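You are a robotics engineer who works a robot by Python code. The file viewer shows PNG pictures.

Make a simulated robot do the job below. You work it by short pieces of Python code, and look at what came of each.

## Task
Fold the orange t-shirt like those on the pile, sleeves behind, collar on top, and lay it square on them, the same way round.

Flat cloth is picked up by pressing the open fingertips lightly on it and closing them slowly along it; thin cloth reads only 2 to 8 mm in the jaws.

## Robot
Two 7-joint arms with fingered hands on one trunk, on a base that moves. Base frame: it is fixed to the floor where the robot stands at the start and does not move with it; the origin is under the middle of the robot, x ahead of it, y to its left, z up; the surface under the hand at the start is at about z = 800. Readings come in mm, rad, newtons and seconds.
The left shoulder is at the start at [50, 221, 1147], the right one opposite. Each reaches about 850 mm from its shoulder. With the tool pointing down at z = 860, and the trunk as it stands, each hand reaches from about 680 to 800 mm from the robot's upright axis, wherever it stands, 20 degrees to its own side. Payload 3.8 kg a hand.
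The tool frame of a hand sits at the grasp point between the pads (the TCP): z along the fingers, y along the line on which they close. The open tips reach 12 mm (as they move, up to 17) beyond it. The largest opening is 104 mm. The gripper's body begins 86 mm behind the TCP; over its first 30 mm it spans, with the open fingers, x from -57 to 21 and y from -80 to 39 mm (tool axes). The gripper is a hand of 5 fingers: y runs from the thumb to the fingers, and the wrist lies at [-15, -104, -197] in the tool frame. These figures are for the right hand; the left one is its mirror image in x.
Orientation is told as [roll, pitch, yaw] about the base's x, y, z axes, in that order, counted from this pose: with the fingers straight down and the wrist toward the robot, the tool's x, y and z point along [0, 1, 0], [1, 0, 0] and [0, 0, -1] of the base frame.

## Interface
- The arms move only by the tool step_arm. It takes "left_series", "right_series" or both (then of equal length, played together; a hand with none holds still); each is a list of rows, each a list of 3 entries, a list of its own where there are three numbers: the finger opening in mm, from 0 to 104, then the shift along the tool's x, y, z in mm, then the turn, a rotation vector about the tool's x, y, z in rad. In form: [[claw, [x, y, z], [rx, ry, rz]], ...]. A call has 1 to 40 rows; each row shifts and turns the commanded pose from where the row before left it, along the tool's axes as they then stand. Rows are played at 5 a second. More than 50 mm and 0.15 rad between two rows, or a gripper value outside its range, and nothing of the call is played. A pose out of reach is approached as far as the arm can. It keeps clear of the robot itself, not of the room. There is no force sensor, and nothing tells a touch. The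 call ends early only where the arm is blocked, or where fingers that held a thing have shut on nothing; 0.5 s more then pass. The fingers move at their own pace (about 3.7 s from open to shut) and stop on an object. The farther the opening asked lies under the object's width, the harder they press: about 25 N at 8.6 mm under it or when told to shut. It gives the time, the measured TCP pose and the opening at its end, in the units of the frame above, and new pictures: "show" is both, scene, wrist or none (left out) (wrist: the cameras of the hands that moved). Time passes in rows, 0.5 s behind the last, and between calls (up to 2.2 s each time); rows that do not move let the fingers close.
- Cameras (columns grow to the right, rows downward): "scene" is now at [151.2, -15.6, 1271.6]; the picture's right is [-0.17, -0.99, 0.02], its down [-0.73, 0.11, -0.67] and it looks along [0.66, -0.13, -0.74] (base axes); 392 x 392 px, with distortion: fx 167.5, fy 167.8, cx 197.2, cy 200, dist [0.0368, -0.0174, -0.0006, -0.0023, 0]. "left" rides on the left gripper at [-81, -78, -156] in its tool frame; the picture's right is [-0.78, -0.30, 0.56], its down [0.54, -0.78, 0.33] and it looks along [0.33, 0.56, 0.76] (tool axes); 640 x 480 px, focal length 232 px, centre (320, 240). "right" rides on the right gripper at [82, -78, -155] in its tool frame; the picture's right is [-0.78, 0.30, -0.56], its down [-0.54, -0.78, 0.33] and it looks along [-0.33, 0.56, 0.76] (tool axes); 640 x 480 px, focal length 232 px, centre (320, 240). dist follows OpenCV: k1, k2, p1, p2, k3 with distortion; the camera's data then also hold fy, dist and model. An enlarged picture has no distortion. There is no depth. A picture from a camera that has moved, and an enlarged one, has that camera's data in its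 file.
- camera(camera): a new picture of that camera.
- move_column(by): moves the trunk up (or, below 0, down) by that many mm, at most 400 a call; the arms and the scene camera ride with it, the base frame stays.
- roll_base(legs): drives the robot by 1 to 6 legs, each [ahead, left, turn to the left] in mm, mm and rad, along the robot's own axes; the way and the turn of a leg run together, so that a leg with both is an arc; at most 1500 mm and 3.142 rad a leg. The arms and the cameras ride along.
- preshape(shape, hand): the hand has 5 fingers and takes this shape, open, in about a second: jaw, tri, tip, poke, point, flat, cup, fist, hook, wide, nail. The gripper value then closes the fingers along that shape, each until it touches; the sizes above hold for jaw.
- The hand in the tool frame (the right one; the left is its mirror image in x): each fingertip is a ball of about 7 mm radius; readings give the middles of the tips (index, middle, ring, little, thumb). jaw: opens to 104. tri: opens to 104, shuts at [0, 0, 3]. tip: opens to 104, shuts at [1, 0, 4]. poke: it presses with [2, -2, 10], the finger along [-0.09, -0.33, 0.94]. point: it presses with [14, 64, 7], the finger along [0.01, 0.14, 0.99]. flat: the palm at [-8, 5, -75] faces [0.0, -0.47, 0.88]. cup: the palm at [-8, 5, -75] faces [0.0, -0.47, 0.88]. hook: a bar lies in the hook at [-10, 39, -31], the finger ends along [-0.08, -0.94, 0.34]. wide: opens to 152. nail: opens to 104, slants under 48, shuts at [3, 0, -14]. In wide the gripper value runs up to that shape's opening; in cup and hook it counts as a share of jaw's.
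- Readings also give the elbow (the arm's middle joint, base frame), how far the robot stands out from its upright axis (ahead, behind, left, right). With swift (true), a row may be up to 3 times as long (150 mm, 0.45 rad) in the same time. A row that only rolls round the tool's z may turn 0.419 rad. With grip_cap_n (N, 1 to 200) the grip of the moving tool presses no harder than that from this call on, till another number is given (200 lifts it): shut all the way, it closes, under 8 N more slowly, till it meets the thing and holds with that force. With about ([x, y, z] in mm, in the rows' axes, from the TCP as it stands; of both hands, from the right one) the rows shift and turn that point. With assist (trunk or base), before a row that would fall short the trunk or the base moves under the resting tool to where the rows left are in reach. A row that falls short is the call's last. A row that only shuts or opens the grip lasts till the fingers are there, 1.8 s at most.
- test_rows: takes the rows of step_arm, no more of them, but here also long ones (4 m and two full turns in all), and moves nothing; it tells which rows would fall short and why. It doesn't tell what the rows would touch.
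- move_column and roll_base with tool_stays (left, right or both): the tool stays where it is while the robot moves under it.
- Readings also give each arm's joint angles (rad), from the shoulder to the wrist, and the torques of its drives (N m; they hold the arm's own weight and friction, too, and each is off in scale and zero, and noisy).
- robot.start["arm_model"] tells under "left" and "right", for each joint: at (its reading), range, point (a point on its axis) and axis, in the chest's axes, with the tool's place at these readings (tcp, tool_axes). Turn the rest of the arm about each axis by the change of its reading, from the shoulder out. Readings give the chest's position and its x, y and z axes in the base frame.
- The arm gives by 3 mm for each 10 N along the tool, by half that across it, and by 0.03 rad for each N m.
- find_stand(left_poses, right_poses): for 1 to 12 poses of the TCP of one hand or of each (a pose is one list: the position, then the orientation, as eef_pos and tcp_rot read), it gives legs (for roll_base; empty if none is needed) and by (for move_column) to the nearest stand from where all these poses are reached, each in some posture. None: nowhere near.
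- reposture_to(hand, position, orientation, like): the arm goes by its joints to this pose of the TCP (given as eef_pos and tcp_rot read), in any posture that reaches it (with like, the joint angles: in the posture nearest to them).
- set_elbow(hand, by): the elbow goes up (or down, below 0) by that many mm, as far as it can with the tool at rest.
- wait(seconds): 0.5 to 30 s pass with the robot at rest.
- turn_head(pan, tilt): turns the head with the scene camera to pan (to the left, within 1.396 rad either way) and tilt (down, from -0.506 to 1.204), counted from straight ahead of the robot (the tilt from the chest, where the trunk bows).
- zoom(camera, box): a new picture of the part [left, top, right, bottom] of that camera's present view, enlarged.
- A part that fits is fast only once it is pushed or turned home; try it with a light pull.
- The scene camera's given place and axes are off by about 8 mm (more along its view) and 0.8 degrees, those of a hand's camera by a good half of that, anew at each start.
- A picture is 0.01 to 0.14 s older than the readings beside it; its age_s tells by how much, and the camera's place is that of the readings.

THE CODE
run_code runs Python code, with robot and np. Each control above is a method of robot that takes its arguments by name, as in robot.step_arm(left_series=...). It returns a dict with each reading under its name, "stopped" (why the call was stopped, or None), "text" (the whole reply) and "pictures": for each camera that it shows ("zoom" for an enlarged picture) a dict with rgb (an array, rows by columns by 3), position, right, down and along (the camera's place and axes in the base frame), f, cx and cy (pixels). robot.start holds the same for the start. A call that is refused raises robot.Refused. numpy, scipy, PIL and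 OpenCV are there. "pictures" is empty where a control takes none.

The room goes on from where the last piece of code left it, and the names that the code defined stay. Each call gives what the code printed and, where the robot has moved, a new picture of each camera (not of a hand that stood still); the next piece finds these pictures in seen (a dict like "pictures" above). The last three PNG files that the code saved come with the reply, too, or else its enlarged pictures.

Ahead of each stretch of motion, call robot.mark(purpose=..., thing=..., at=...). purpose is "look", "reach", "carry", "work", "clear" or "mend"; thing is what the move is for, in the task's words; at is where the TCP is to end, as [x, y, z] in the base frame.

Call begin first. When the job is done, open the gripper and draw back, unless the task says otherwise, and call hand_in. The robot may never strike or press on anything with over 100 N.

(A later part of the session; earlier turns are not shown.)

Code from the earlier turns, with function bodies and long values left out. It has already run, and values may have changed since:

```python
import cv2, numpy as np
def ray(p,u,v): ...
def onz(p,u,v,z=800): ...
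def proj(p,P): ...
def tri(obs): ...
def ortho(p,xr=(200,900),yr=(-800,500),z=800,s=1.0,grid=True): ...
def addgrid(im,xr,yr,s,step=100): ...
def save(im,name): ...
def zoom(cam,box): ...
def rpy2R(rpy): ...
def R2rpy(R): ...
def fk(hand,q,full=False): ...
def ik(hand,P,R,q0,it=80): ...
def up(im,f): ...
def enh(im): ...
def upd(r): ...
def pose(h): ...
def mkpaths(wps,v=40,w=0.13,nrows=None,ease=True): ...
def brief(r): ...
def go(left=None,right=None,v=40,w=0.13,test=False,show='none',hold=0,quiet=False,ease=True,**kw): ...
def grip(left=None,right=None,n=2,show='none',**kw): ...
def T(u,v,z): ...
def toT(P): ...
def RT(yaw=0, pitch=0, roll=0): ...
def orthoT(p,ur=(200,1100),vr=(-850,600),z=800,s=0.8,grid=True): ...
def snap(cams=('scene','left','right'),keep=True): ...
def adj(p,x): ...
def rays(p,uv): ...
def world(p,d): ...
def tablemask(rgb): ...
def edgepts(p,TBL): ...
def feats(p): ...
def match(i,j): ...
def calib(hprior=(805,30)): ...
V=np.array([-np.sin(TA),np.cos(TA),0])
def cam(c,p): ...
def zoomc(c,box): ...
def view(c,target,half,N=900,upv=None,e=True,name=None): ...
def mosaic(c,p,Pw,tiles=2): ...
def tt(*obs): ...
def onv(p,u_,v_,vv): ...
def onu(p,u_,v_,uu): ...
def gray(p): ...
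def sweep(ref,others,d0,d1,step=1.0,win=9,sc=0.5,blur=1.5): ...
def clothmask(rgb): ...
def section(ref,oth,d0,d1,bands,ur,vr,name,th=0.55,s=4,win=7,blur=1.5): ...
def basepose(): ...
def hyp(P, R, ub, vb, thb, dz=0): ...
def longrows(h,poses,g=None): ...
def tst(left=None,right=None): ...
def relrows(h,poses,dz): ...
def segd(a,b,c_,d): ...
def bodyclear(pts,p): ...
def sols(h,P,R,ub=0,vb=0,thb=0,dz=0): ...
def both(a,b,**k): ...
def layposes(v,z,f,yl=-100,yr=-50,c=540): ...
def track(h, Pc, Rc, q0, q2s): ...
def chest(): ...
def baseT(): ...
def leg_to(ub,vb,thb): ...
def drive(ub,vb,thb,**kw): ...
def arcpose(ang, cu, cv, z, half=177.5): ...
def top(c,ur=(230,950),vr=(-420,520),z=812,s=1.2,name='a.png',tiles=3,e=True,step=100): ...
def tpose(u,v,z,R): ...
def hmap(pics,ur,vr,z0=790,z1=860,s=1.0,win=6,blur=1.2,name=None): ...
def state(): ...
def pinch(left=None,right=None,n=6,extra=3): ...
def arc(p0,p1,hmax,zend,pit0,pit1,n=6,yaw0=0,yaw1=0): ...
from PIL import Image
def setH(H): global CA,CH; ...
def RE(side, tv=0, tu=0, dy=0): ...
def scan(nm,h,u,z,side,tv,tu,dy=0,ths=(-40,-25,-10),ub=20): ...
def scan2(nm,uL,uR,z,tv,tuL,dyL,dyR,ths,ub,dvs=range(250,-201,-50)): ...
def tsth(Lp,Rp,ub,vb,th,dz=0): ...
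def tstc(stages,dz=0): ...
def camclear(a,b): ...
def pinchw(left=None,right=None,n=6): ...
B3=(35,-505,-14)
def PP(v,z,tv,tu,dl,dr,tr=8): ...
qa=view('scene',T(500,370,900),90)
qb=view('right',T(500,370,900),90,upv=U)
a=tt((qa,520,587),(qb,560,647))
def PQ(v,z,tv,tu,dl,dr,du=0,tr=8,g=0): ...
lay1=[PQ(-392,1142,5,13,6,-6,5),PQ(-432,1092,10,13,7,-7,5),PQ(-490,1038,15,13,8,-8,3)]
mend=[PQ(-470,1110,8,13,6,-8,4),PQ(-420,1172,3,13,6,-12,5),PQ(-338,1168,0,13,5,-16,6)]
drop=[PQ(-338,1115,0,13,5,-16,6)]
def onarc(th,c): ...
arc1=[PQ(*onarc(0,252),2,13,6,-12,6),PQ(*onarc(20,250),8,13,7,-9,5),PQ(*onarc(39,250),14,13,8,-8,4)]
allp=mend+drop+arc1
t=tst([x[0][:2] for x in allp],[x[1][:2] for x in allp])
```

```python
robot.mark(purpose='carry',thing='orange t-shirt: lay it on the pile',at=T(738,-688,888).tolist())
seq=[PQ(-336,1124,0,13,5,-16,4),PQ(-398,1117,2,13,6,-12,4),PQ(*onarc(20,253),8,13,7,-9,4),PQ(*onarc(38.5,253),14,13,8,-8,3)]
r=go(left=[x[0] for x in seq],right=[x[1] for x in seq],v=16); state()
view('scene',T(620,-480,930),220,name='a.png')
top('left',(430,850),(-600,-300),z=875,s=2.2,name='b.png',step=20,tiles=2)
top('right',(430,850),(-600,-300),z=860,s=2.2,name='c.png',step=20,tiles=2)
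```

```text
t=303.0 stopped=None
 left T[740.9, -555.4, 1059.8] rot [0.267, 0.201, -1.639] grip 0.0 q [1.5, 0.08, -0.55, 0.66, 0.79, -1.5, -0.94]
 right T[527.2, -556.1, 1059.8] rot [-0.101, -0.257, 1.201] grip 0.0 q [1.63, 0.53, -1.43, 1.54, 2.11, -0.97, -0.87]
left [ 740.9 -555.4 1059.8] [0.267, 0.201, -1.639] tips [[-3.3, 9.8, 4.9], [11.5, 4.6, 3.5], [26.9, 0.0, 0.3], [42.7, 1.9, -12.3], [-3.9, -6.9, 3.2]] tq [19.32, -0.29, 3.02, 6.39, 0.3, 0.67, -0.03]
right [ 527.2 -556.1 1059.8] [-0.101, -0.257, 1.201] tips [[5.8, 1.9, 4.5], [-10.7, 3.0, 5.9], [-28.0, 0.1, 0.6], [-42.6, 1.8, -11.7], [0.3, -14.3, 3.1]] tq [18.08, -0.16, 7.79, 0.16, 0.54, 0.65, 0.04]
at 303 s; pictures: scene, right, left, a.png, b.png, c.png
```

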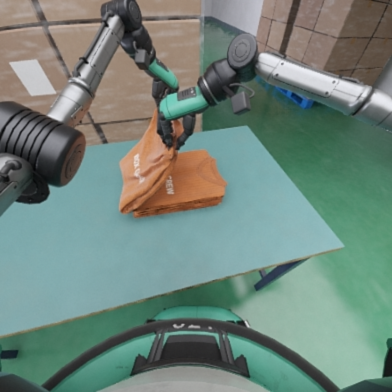

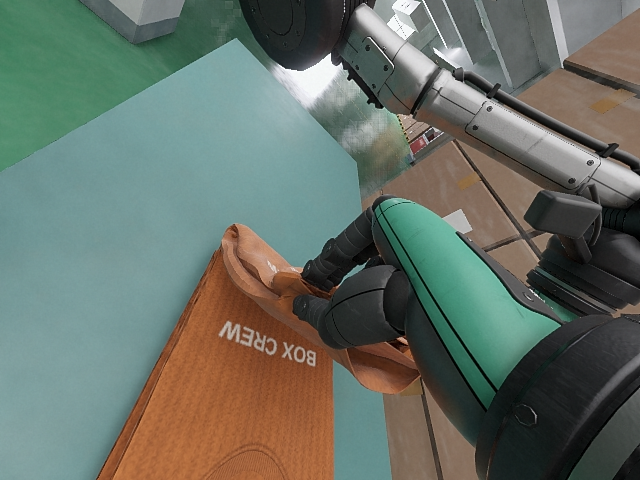

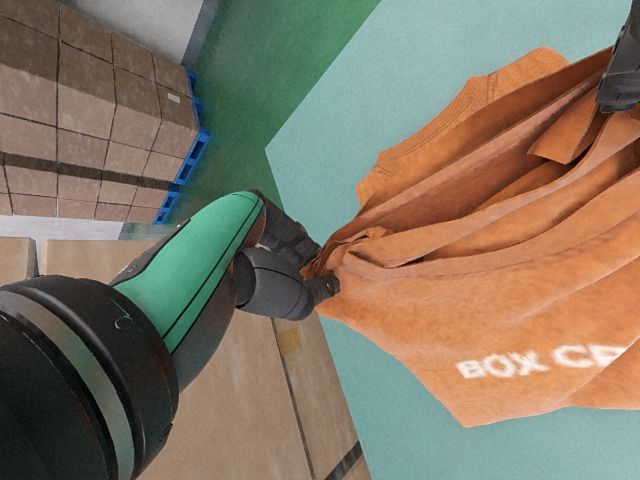

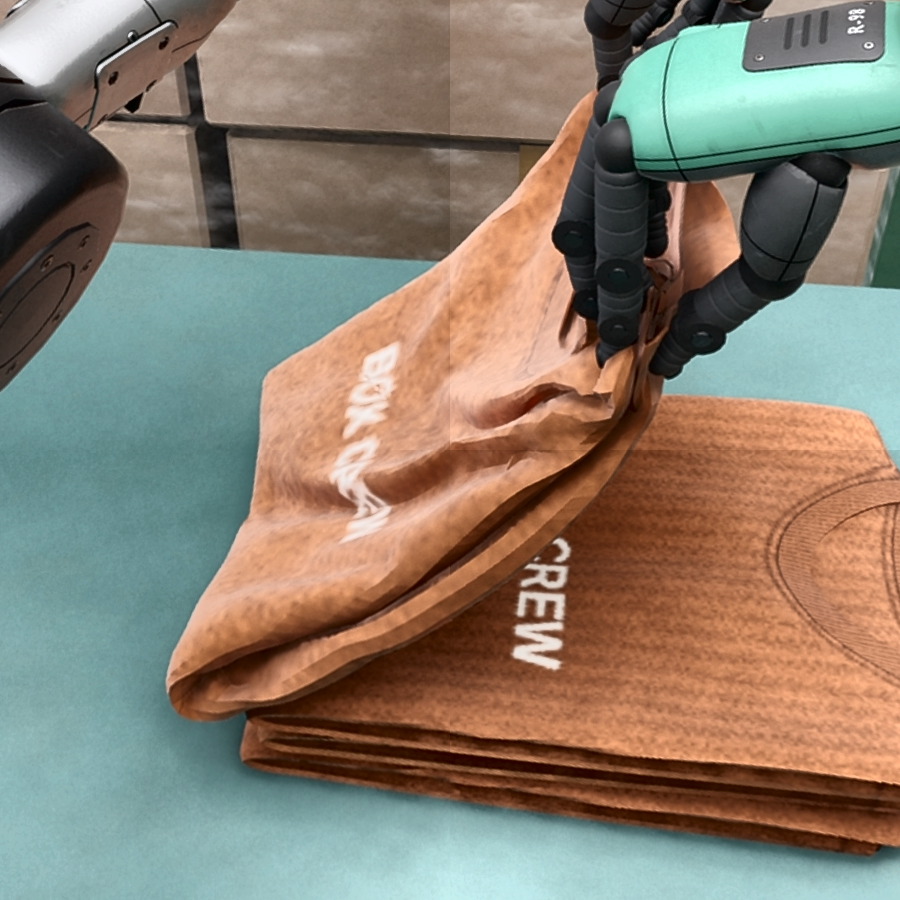

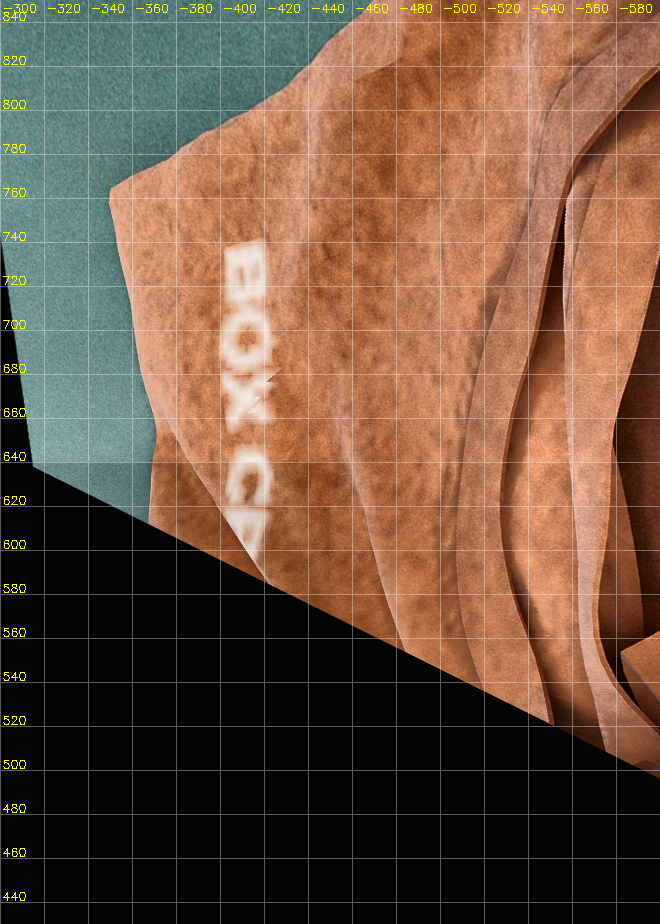

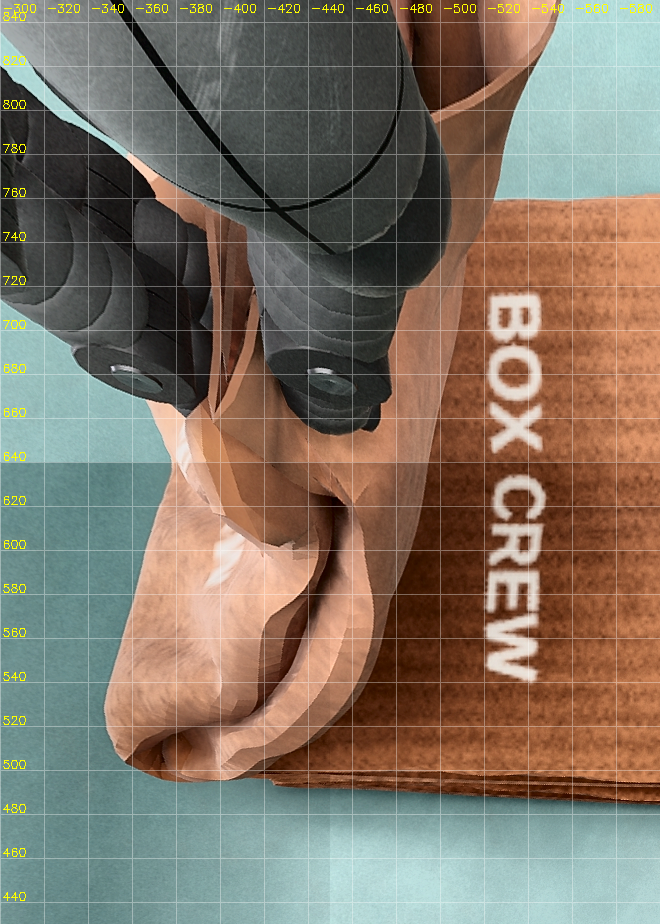

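```python
r=drive(35,-632,-14,tool_stays='both')
seq=[PQ(-605,1030,20,13,9,-9,2),PQ(-648,978,26,13,10,-10,1),PQ(-670,930,30,13,10,-10,0)]
fin=PQ(-690,890,32,13,10,-10,0)
t=tst([x[0][:2] for x in seq+[fin]],[x[1][:2] for x in seq+[fin]])
if 'every row is in reach' in t and not r['stopped']:
    r=go(left=[x[0] for x in seq],right=[x[1] for x in seq],v=15); state()
    view('scene',T(620,-540,890),220,name='a.png')
    top('scene',(430,850),(-800,-300),z=880,s=2.2,name='b.png',step=20,tiles=2)
    top('left',(430,850),(-800,-300),z=885,s=2.2,name='c.png',step=20,tiles=2)
```

```text
t=306.9 stopped=None
 left T[741.0, -554.7, 1059.9] rot [0.267, 0.201, -1.635] grip 0.0 q [1.35, 0.39, -0.48, 1.0, 0.92, -1.64, -1.0]
 right T[527.0, -555.2, 1060.2] rot [-0.106, -0.26, 1.199] grip 0.0 q [1.7, 0.23, -1.51, 1.45, 2.0, -0.81, -0.66]
base [41.9, -623.3, -14.1] [720.0, 380.0, 390.0, 340.0]
   [('left ', 'row 4 (row 4: the arm is stretched; short by 10.0 mm and 0.0 rad; the last pose is in reach with the trunk moved by -150.0 mm; with assist the robot looks for a place from which the rows are in reach)')]
at 307 s; pictures: scene
```

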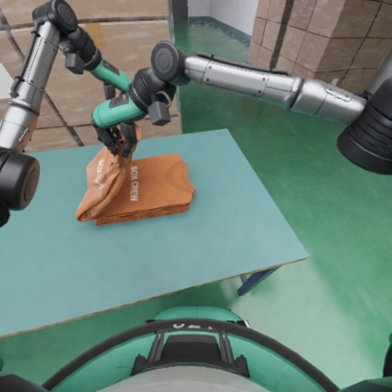

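```python
for tv,tu,dl,dr,tr in[(30,15,15,-12,10),(28,16,18,-14,12),(32,17,18,-14,13),(24,16,15,-12,11)]:
    f1=PQ(-690,888,tv,tu,dl,dr,0,tr); f2=PQ(-702,884,tv,tu,dl,dr,4,tr)
    print(tv,tu,dl,dr,tr,camclear(f1[0][:2],f1[1][:2]))
    tst([x[0][:2] for x in seq[:2]+[f1,f2]],[x[1][:2] for x in seq[:2]+[f1,f2]])
```

```text
30 15 15 -12 10 (29, array([ -89.,   51., -116.]))
   [('every', '')]
28 16 18 -14 12 (25, array([ -87.,   47., -110.]))
   [('every', '')]
32 17 18 -14 13 (24, array([ -88.,   42., -109.]))
   [('every', '')]
24 16 15 -12 11 (26, array([ -87.,   53., -110.]))
   [('every', '')]
at 307 s; pictures: scene
```

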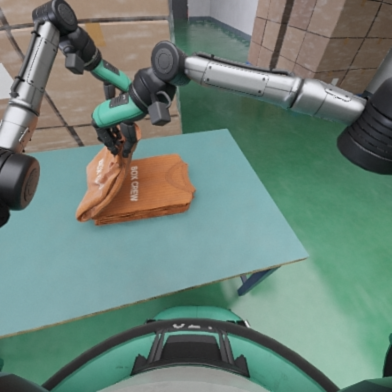

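```python
r=drive(40,-650,-14)
seq=[PQ(-615,1022,20,13,9,-9,2),PQ(-650,975,26,13,10,-10,1),PQ(-670,930,30,13,10,-10,0)]
fin=PQ(-695,888,32,13,10,-10,0)
t=tst([x[0][:2] for x in seq+[fin]],[x[1][:2] for x in seq+[fin]])
if 'every row is in reach' in t and not r['stopped']:
    r=go(left=[x[0] for x in seq],right=[x[1] for x in seq],v=15); state()
    view('scene',T(620,-540,890),220,name='a.png')
    top('scene',(430,850),(-800,-300),z=880,s=2.2,name='b.png',step=20,tiles=2)
    top('left',(430,850),(-800,-300),z=885,s=2.2,name='c.png',step=20,tiles=2)
```

```text
t=308.4 stopped=None
 left T[738.8, -581.0, 1059.8] rot [0.267, 0.201, -1.633] grip 0.0 q [1.35, 0.38, -0.48, 1.0, 0.92, -1.64, -1.0]
 right T[525.0, -581.6, 1060.3] rot [-0.106, -0.258, 1.201] grip 0.0 q [1.7, 0.23, -1.51, 1.45, 2.0, -0.81, -0.66]
base [37.4, -659.0, -13.9] [720.0, 380.0, 390.0, 340.0]
   [('every', '')]
t=311.3 stopped=None
 left T[737.7, -669.5, 930.3] rot [0.351, 0.457, -1.517] grip 0.0 q [1.32, 0.1, -0.73, 0.7, 0.64, -1.41, -0.84]
 right T[524.7, -670.1, 929.6] rot [-0.058, -0.543, 1.19] grip 0.0 q [1.18, 0.48, -1.31, 1.44, 2.19, -0.78, -1.26]
left [ 737.7 -669.5  930.3] [0.351, 0.457, -1.517] tips [[-3.3, 9.8, 4.9], [11.5, 4.6, 3.5], [26.9, 0.0, 0.3], [42.7, 1.9, -12.3], [-3.9, -8.2, 3.5]] tq [20.35, -0.78, 3.01, 5.2, -0.16, 0.52, -0.03]
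right [ 524.7 -670.1  929.6] [-0.058, -0.543, 1.19] tips [[5.8, 1.9, 4.5], [-10.7, 3.0, 5.9], [-28.0, 0.1, 0.6], [-42.6, 1.8, -11.7], [0.3, -14.3, 3.1]] tq [17.2, -0.91, 6.71, 3.4, 0.7, 0.44, 0.06]
at 311 s; pictures: scene, right, left, a.png, b.png, c.png
```

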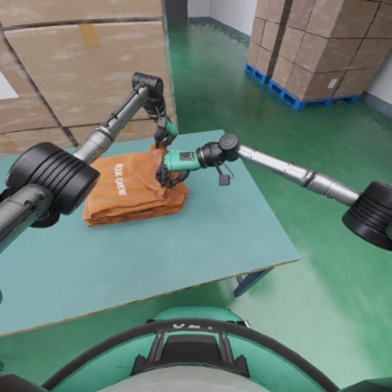

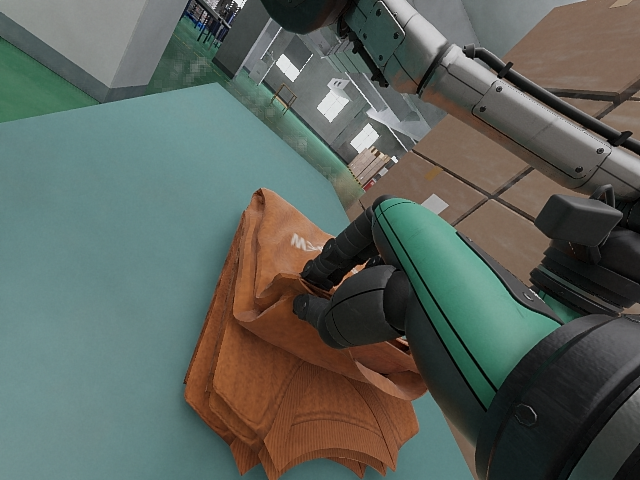

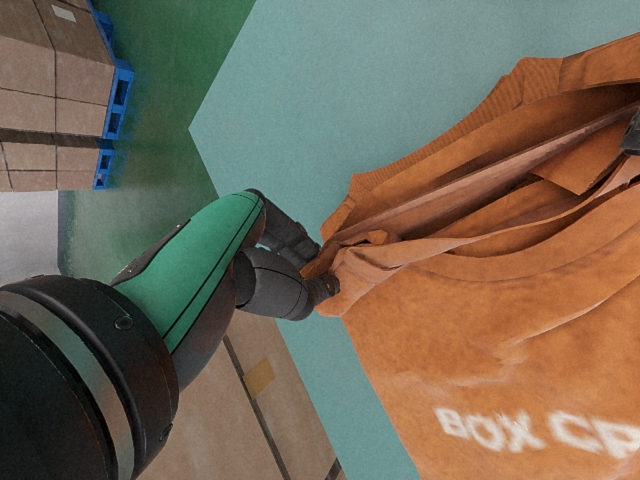

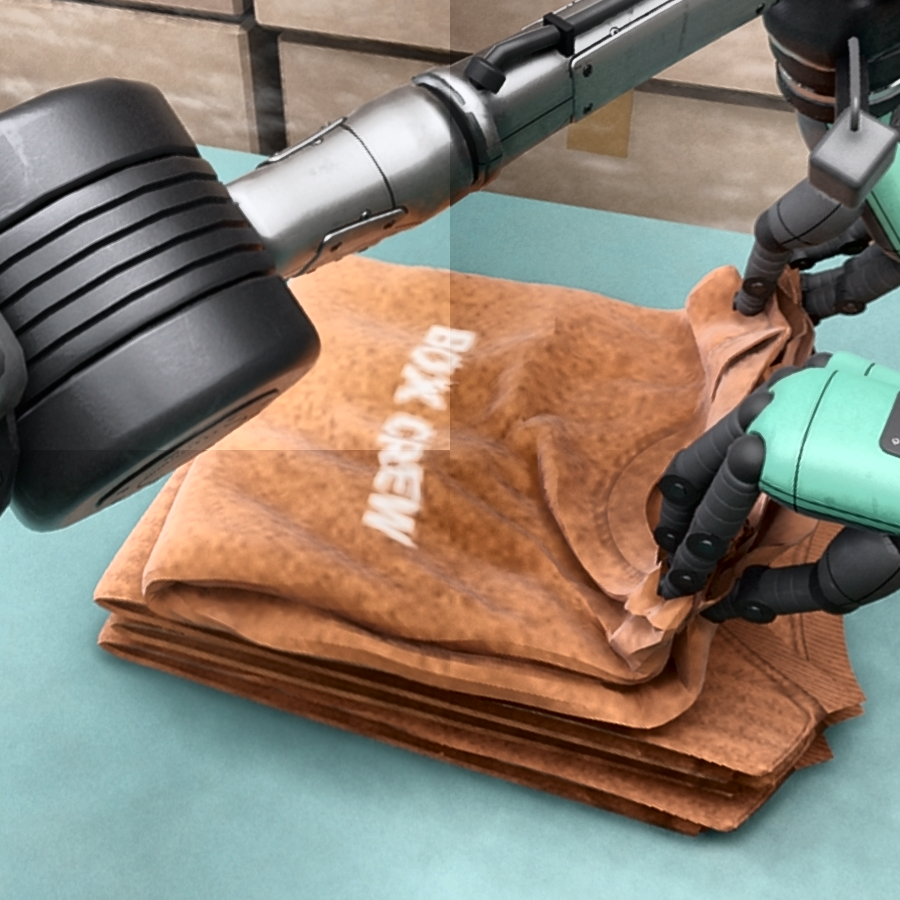

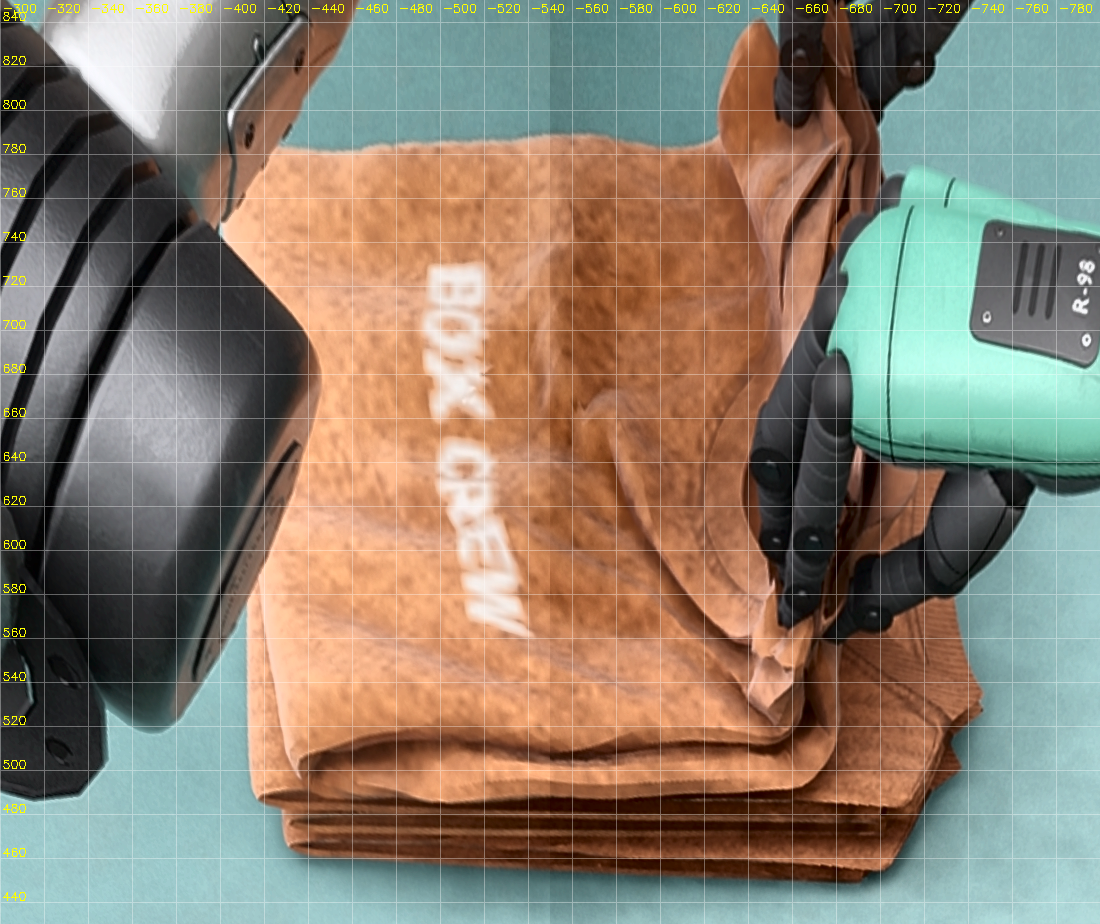

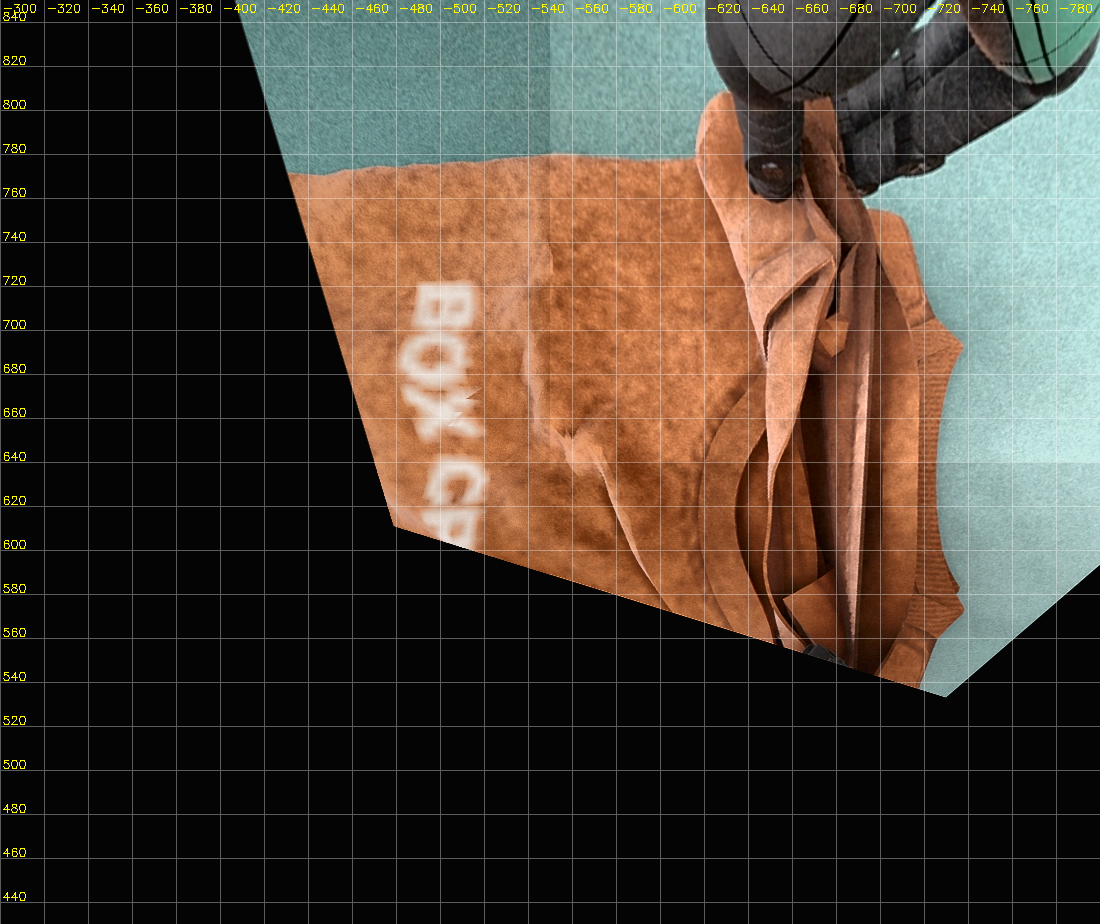

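```python
view('right',T(580,-520,880),170,name='a.png')
view('scene',T(520,-660,890),100,name='b.png')
view('right',T(600,-690,890),130,name='c.png',upv=V);
```

```text
at 311 s; pictures: a.png, b.png, c.png
```

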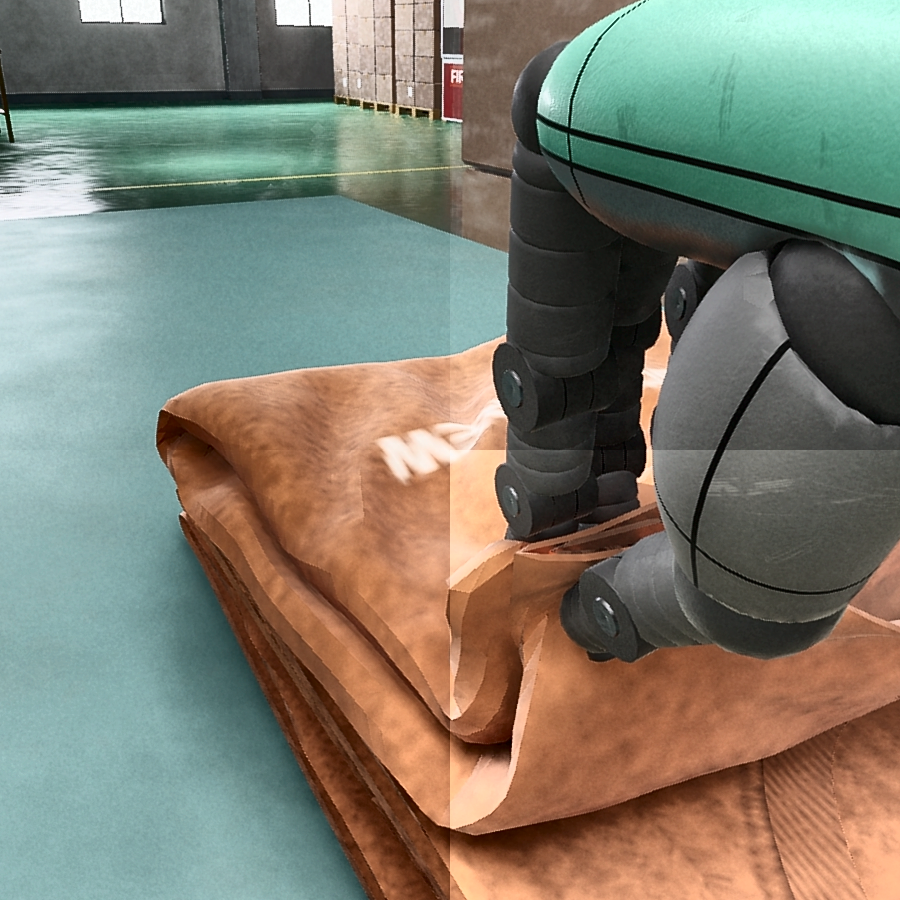

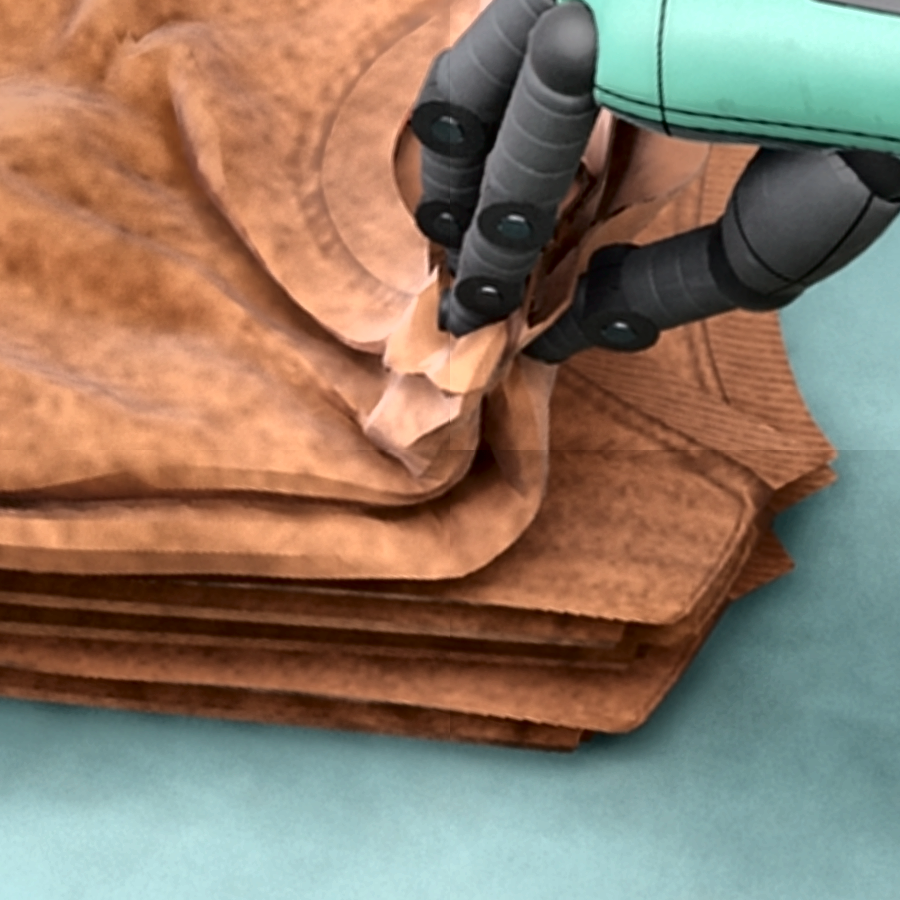

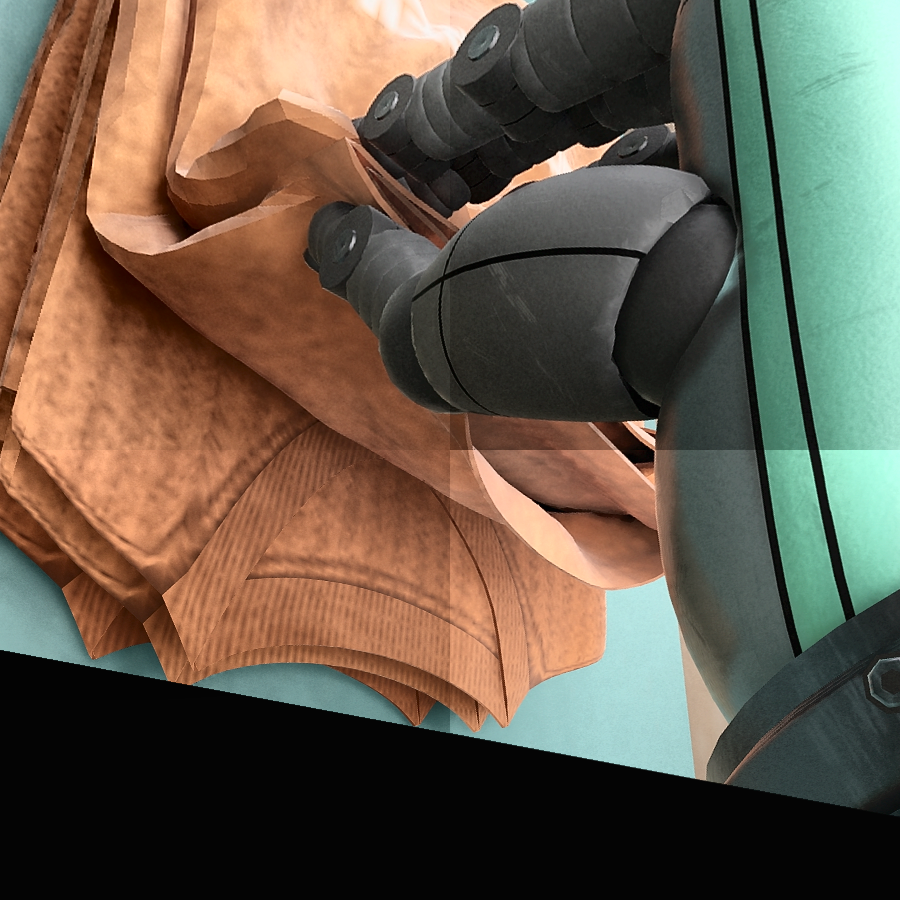

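```python
view('scene',T(740,-410,880),80,name='a.png')
qa=view('scene',T(505,-430,875),70); qb=view('right',T(505,-430,875),70)
save(np.hstack([enh(qa['rgb']),enh(qb['rgb'])]),'b.png')
print(toT(qa['position']).round())
```

```text
[ 156. -688. 1315.]
at 311 s; pictures: a.png, b.png
```

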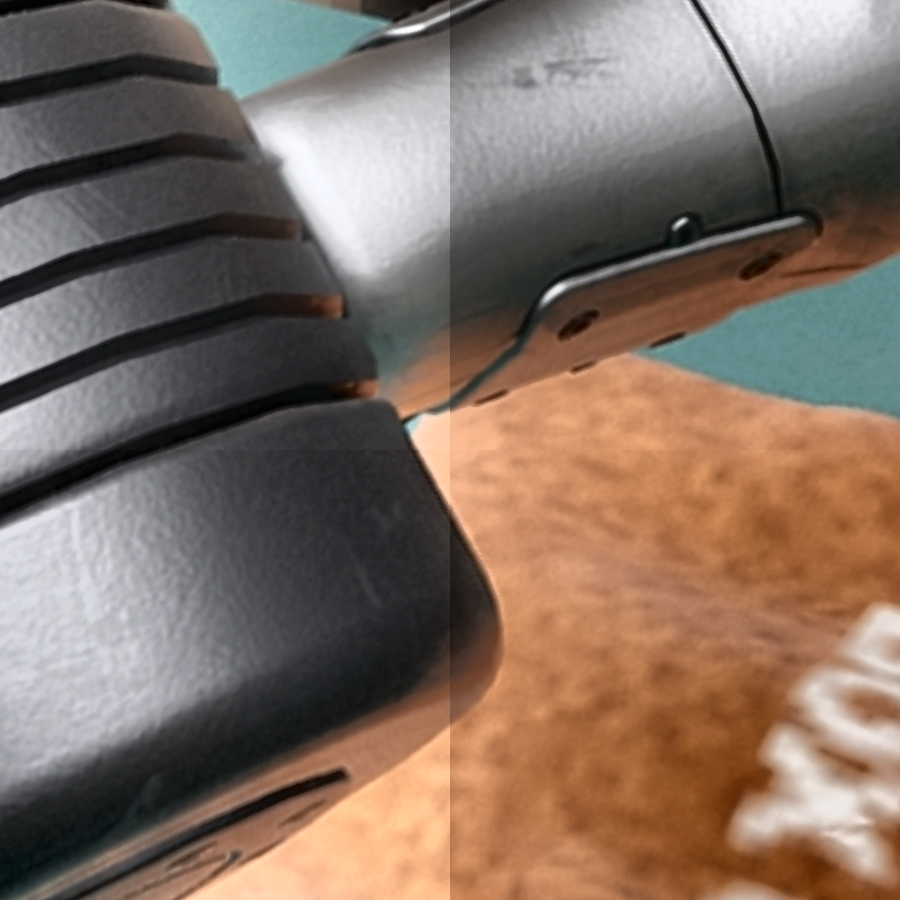

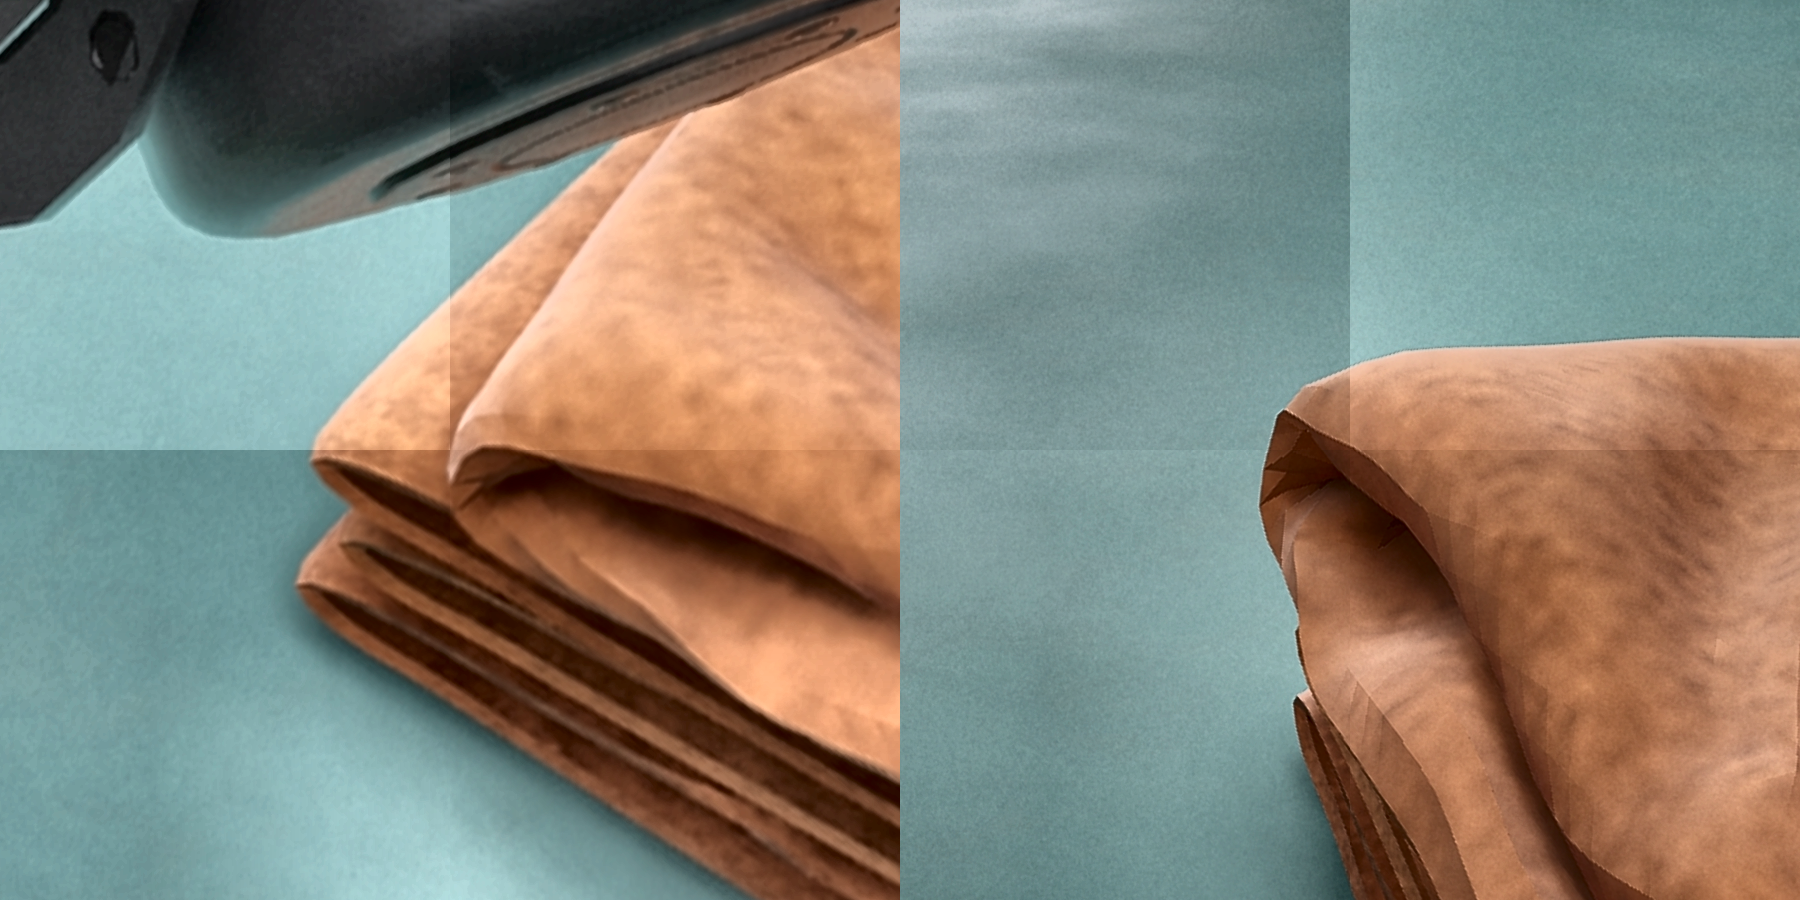

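```python
def P2(vL,zL,vR,zR,tv,dl,dr,du=0,g=0,tu=13,tr=8): return (T(736+du,vL,zL),RE(-1,tv,tu,dl),g),(T(523+du,vR,zR),RE(1,tv,tr,dr),g)
upq=[P2(-640,1005,-628,990,22,9,-9,1),P2(-572,1112,-566,1086,10,7,-11,3),P2(-502,1190,-502,1163,0,5,-16,4)]
for x in upq: print(camclear(x[0][:2],x[1][:2]))
t=tst([x[0][:2] for x in upq],[x[1][:2] for x in upq])
if 'every row is in reach' in t:
    robot.mark(purpose='mend',thing='orange t-shirt: lift it again to lay it square',at=T(742,-338,1190).tolist())
    r=go(left=[x[0] for x in upq],right=[x[1] for x in upq],v=20)
    r=drive(39,-497,-14); state()
    view('scene',T(600,-380,980),230,name='a.png')
    top('right',(430,850),(-560,-260),z=857,s=2.2,name='b.png',step=20,tiles=2)
    top('left',(430,850),(-560,-260),z=880,s=2.2,name='c.png',step=20,tiles=2)
```

```text
(51, array([ -98.,   61., -139.]))
(61, array([ -97.,   79., -145.]))
(67, array([ -90.,   99., -145.]))
   [('every', '')]
t=315.4 stopped=None
 left T[740.0, -501.0, 1189.1] rot [0.227, -0.021, -1.742] grip 0.0 q [1.68, 0.44, -0.32, 0.63, 1.04, -1.8, -1.26]
 right T[526.9, -500.6, 1162.3] rot [-0.136, -0.036, 1.028] grip 0.0 q [2.04, -0.17, -1.52, 1.07, 1.96, -1.04, -0.31]
t=317.5 stopped=None
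 left T[742.0, -340.6, 1188.8] rot [0.223, -0.024, -1.744] grip 0.0 q [1.68, 0.44, -0.32, 0.62, 1.04, -1.8, -1.26]
 right T[528.8, -338.9, 1162.0] rot [-0.138, -0.035, 1.028] grip 0.0 q [2.04, -0.17, -1.52, 1.07, 1.96, -1.04, -0.31]
base [38.5, -493.2, -13.9] [700.0, 370.0, 460.0, 320.0]
left [ 742.  -340.6 1188.8] [0.223, -0.024, -1.744] tips [[-3.3, 9.8, 4.9], [11.5, 4.6, 3.5], [26.9, 0.0, 0.3], [42.7, 1.9, -12.3], [-2.6, -6.5, 2.4]] tq [18.81, -0.31, 2.09, 5.99, 0.7, 0.68, 0.02]
right [ 528.8 -338.9 1162. ] [-0.138, -0.035, 1.028] tips [[5.8, 1.9, 4.5], [-10.7, 3.0, 5.9], [-26.9, 0.0, 0.9], [-42.6, 1.8, -11.7], [0.3, -14.3, 3.1]] tq [15.78, 3.37, 6.35, -2.68, 0.15, 0.73, 0.03]
at 319 s; pictures: scene, right, left, a.png, b.png, c.png
```

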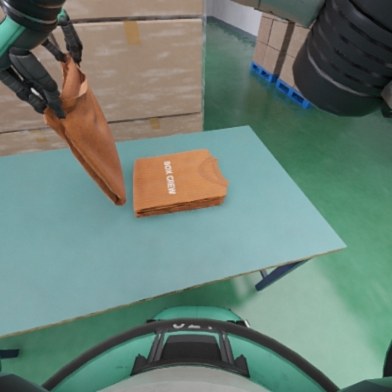

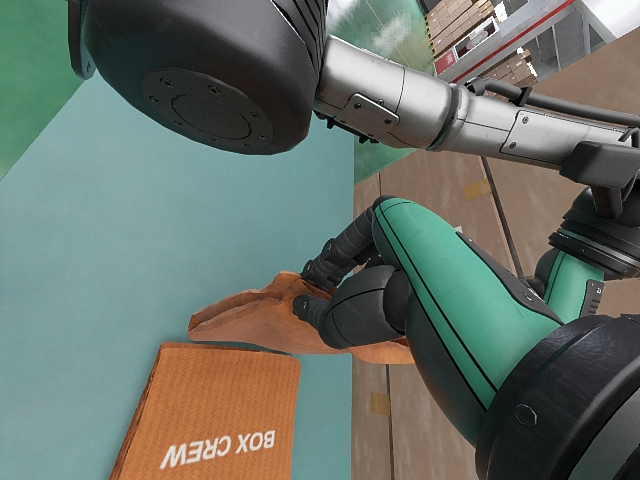

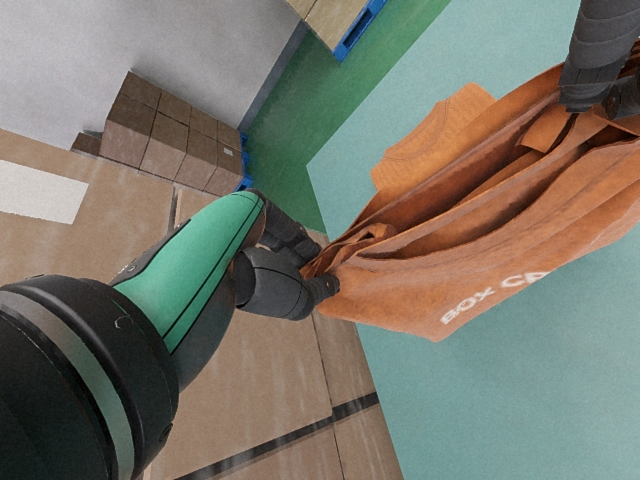

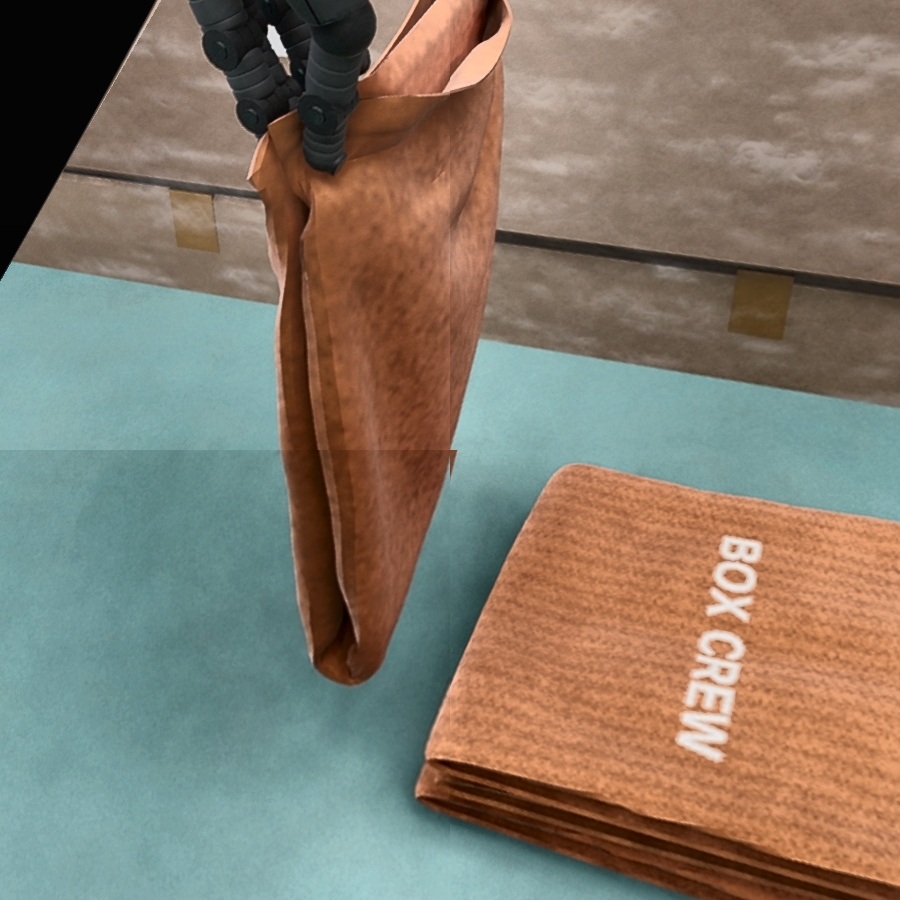

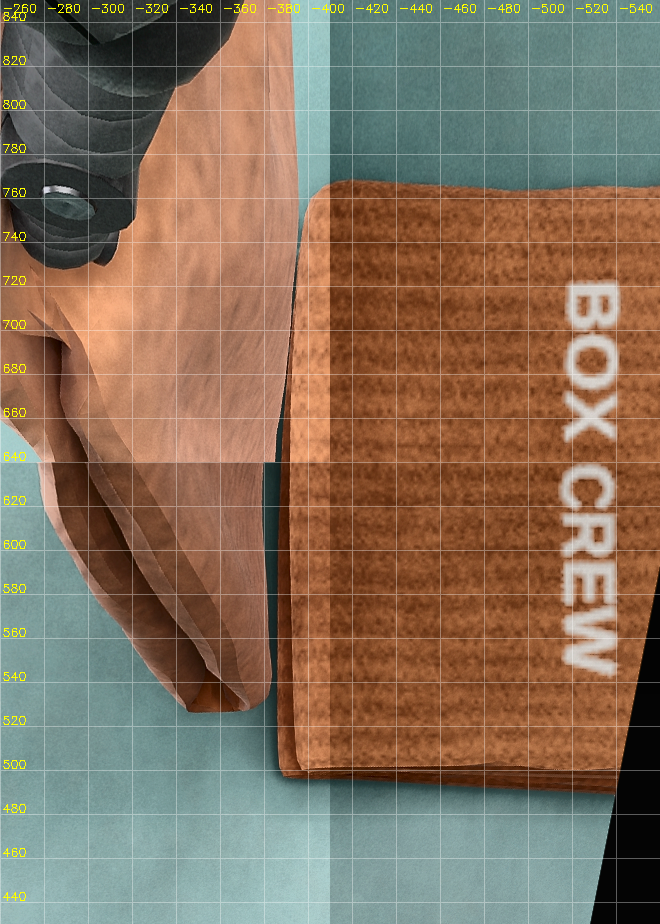

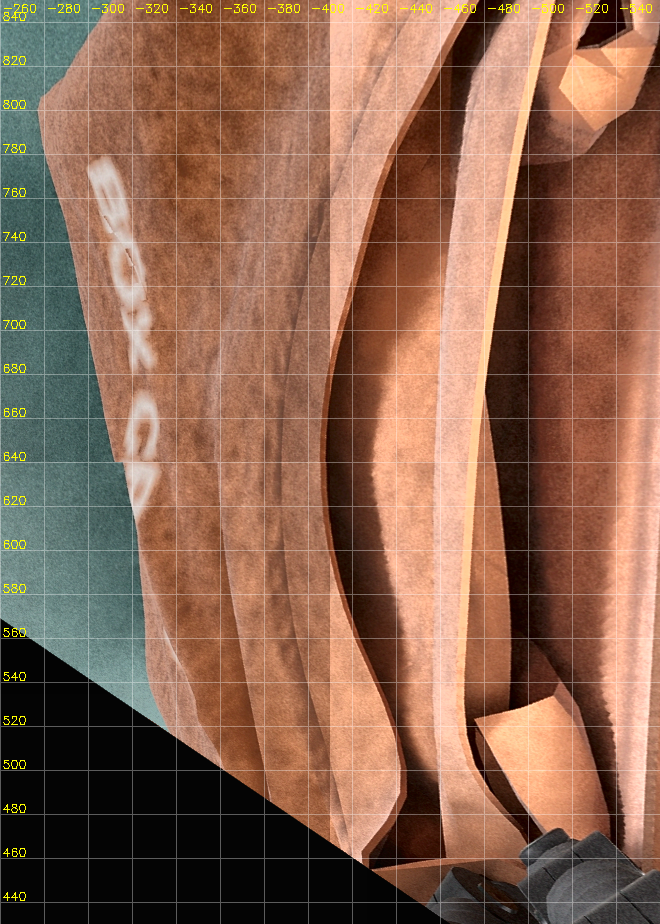

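```python
s1=[P2(-338,1137,-338,1116,0,5,-16,-13),P2(-398,1131,-398,1110,2,6,-12,-13),P2(-490,1114,-483,1095,8,7,-9,-11),P2(-558,1070,-546,1054,14,8,-8,-8)]
t=tst([x[0][:2] for x in s1],[x[1][:2] for x in s1])
if 'every row is in reach' in t:
    robot.mark(purpose='carry',thing='orange t-shirt: lay it square on the pile',at=T(737,-700,890).tolist())
    r=go(left=[x[0] for x in s1],right=[x[1] for x in s1],v=17)
    view('scene',T(620,-480,930),220,name='a.png')
    top('left',(430,850),(-600,-300),z=875,s=2.2,name='b.png',step=20,tiles=2)
    top('right',(430,850),(-600,-300),z=860,s=2.2,name='c.png',step=20,tiles=2)
```

```text
[('every', '')]
t=324.2 stopped=None
 left T[727.7, -559.9, 1070.2] rot [0.267, 0.201, -1.637] grip 0.0 q [1.48, 0.09, -0.55, 0.77, 0.8, -1.55, -0.87]
 right T[514.6, -546.8, 1054.0] rot [-0.103, -0.258, 1.197] grip 0.0 q [1.63, 0.57, -1.44, 1.62, 2.08, -0.92, -0.83]
at 324 s; pictures: scene, right, left, a.png, b.png, c.png
```

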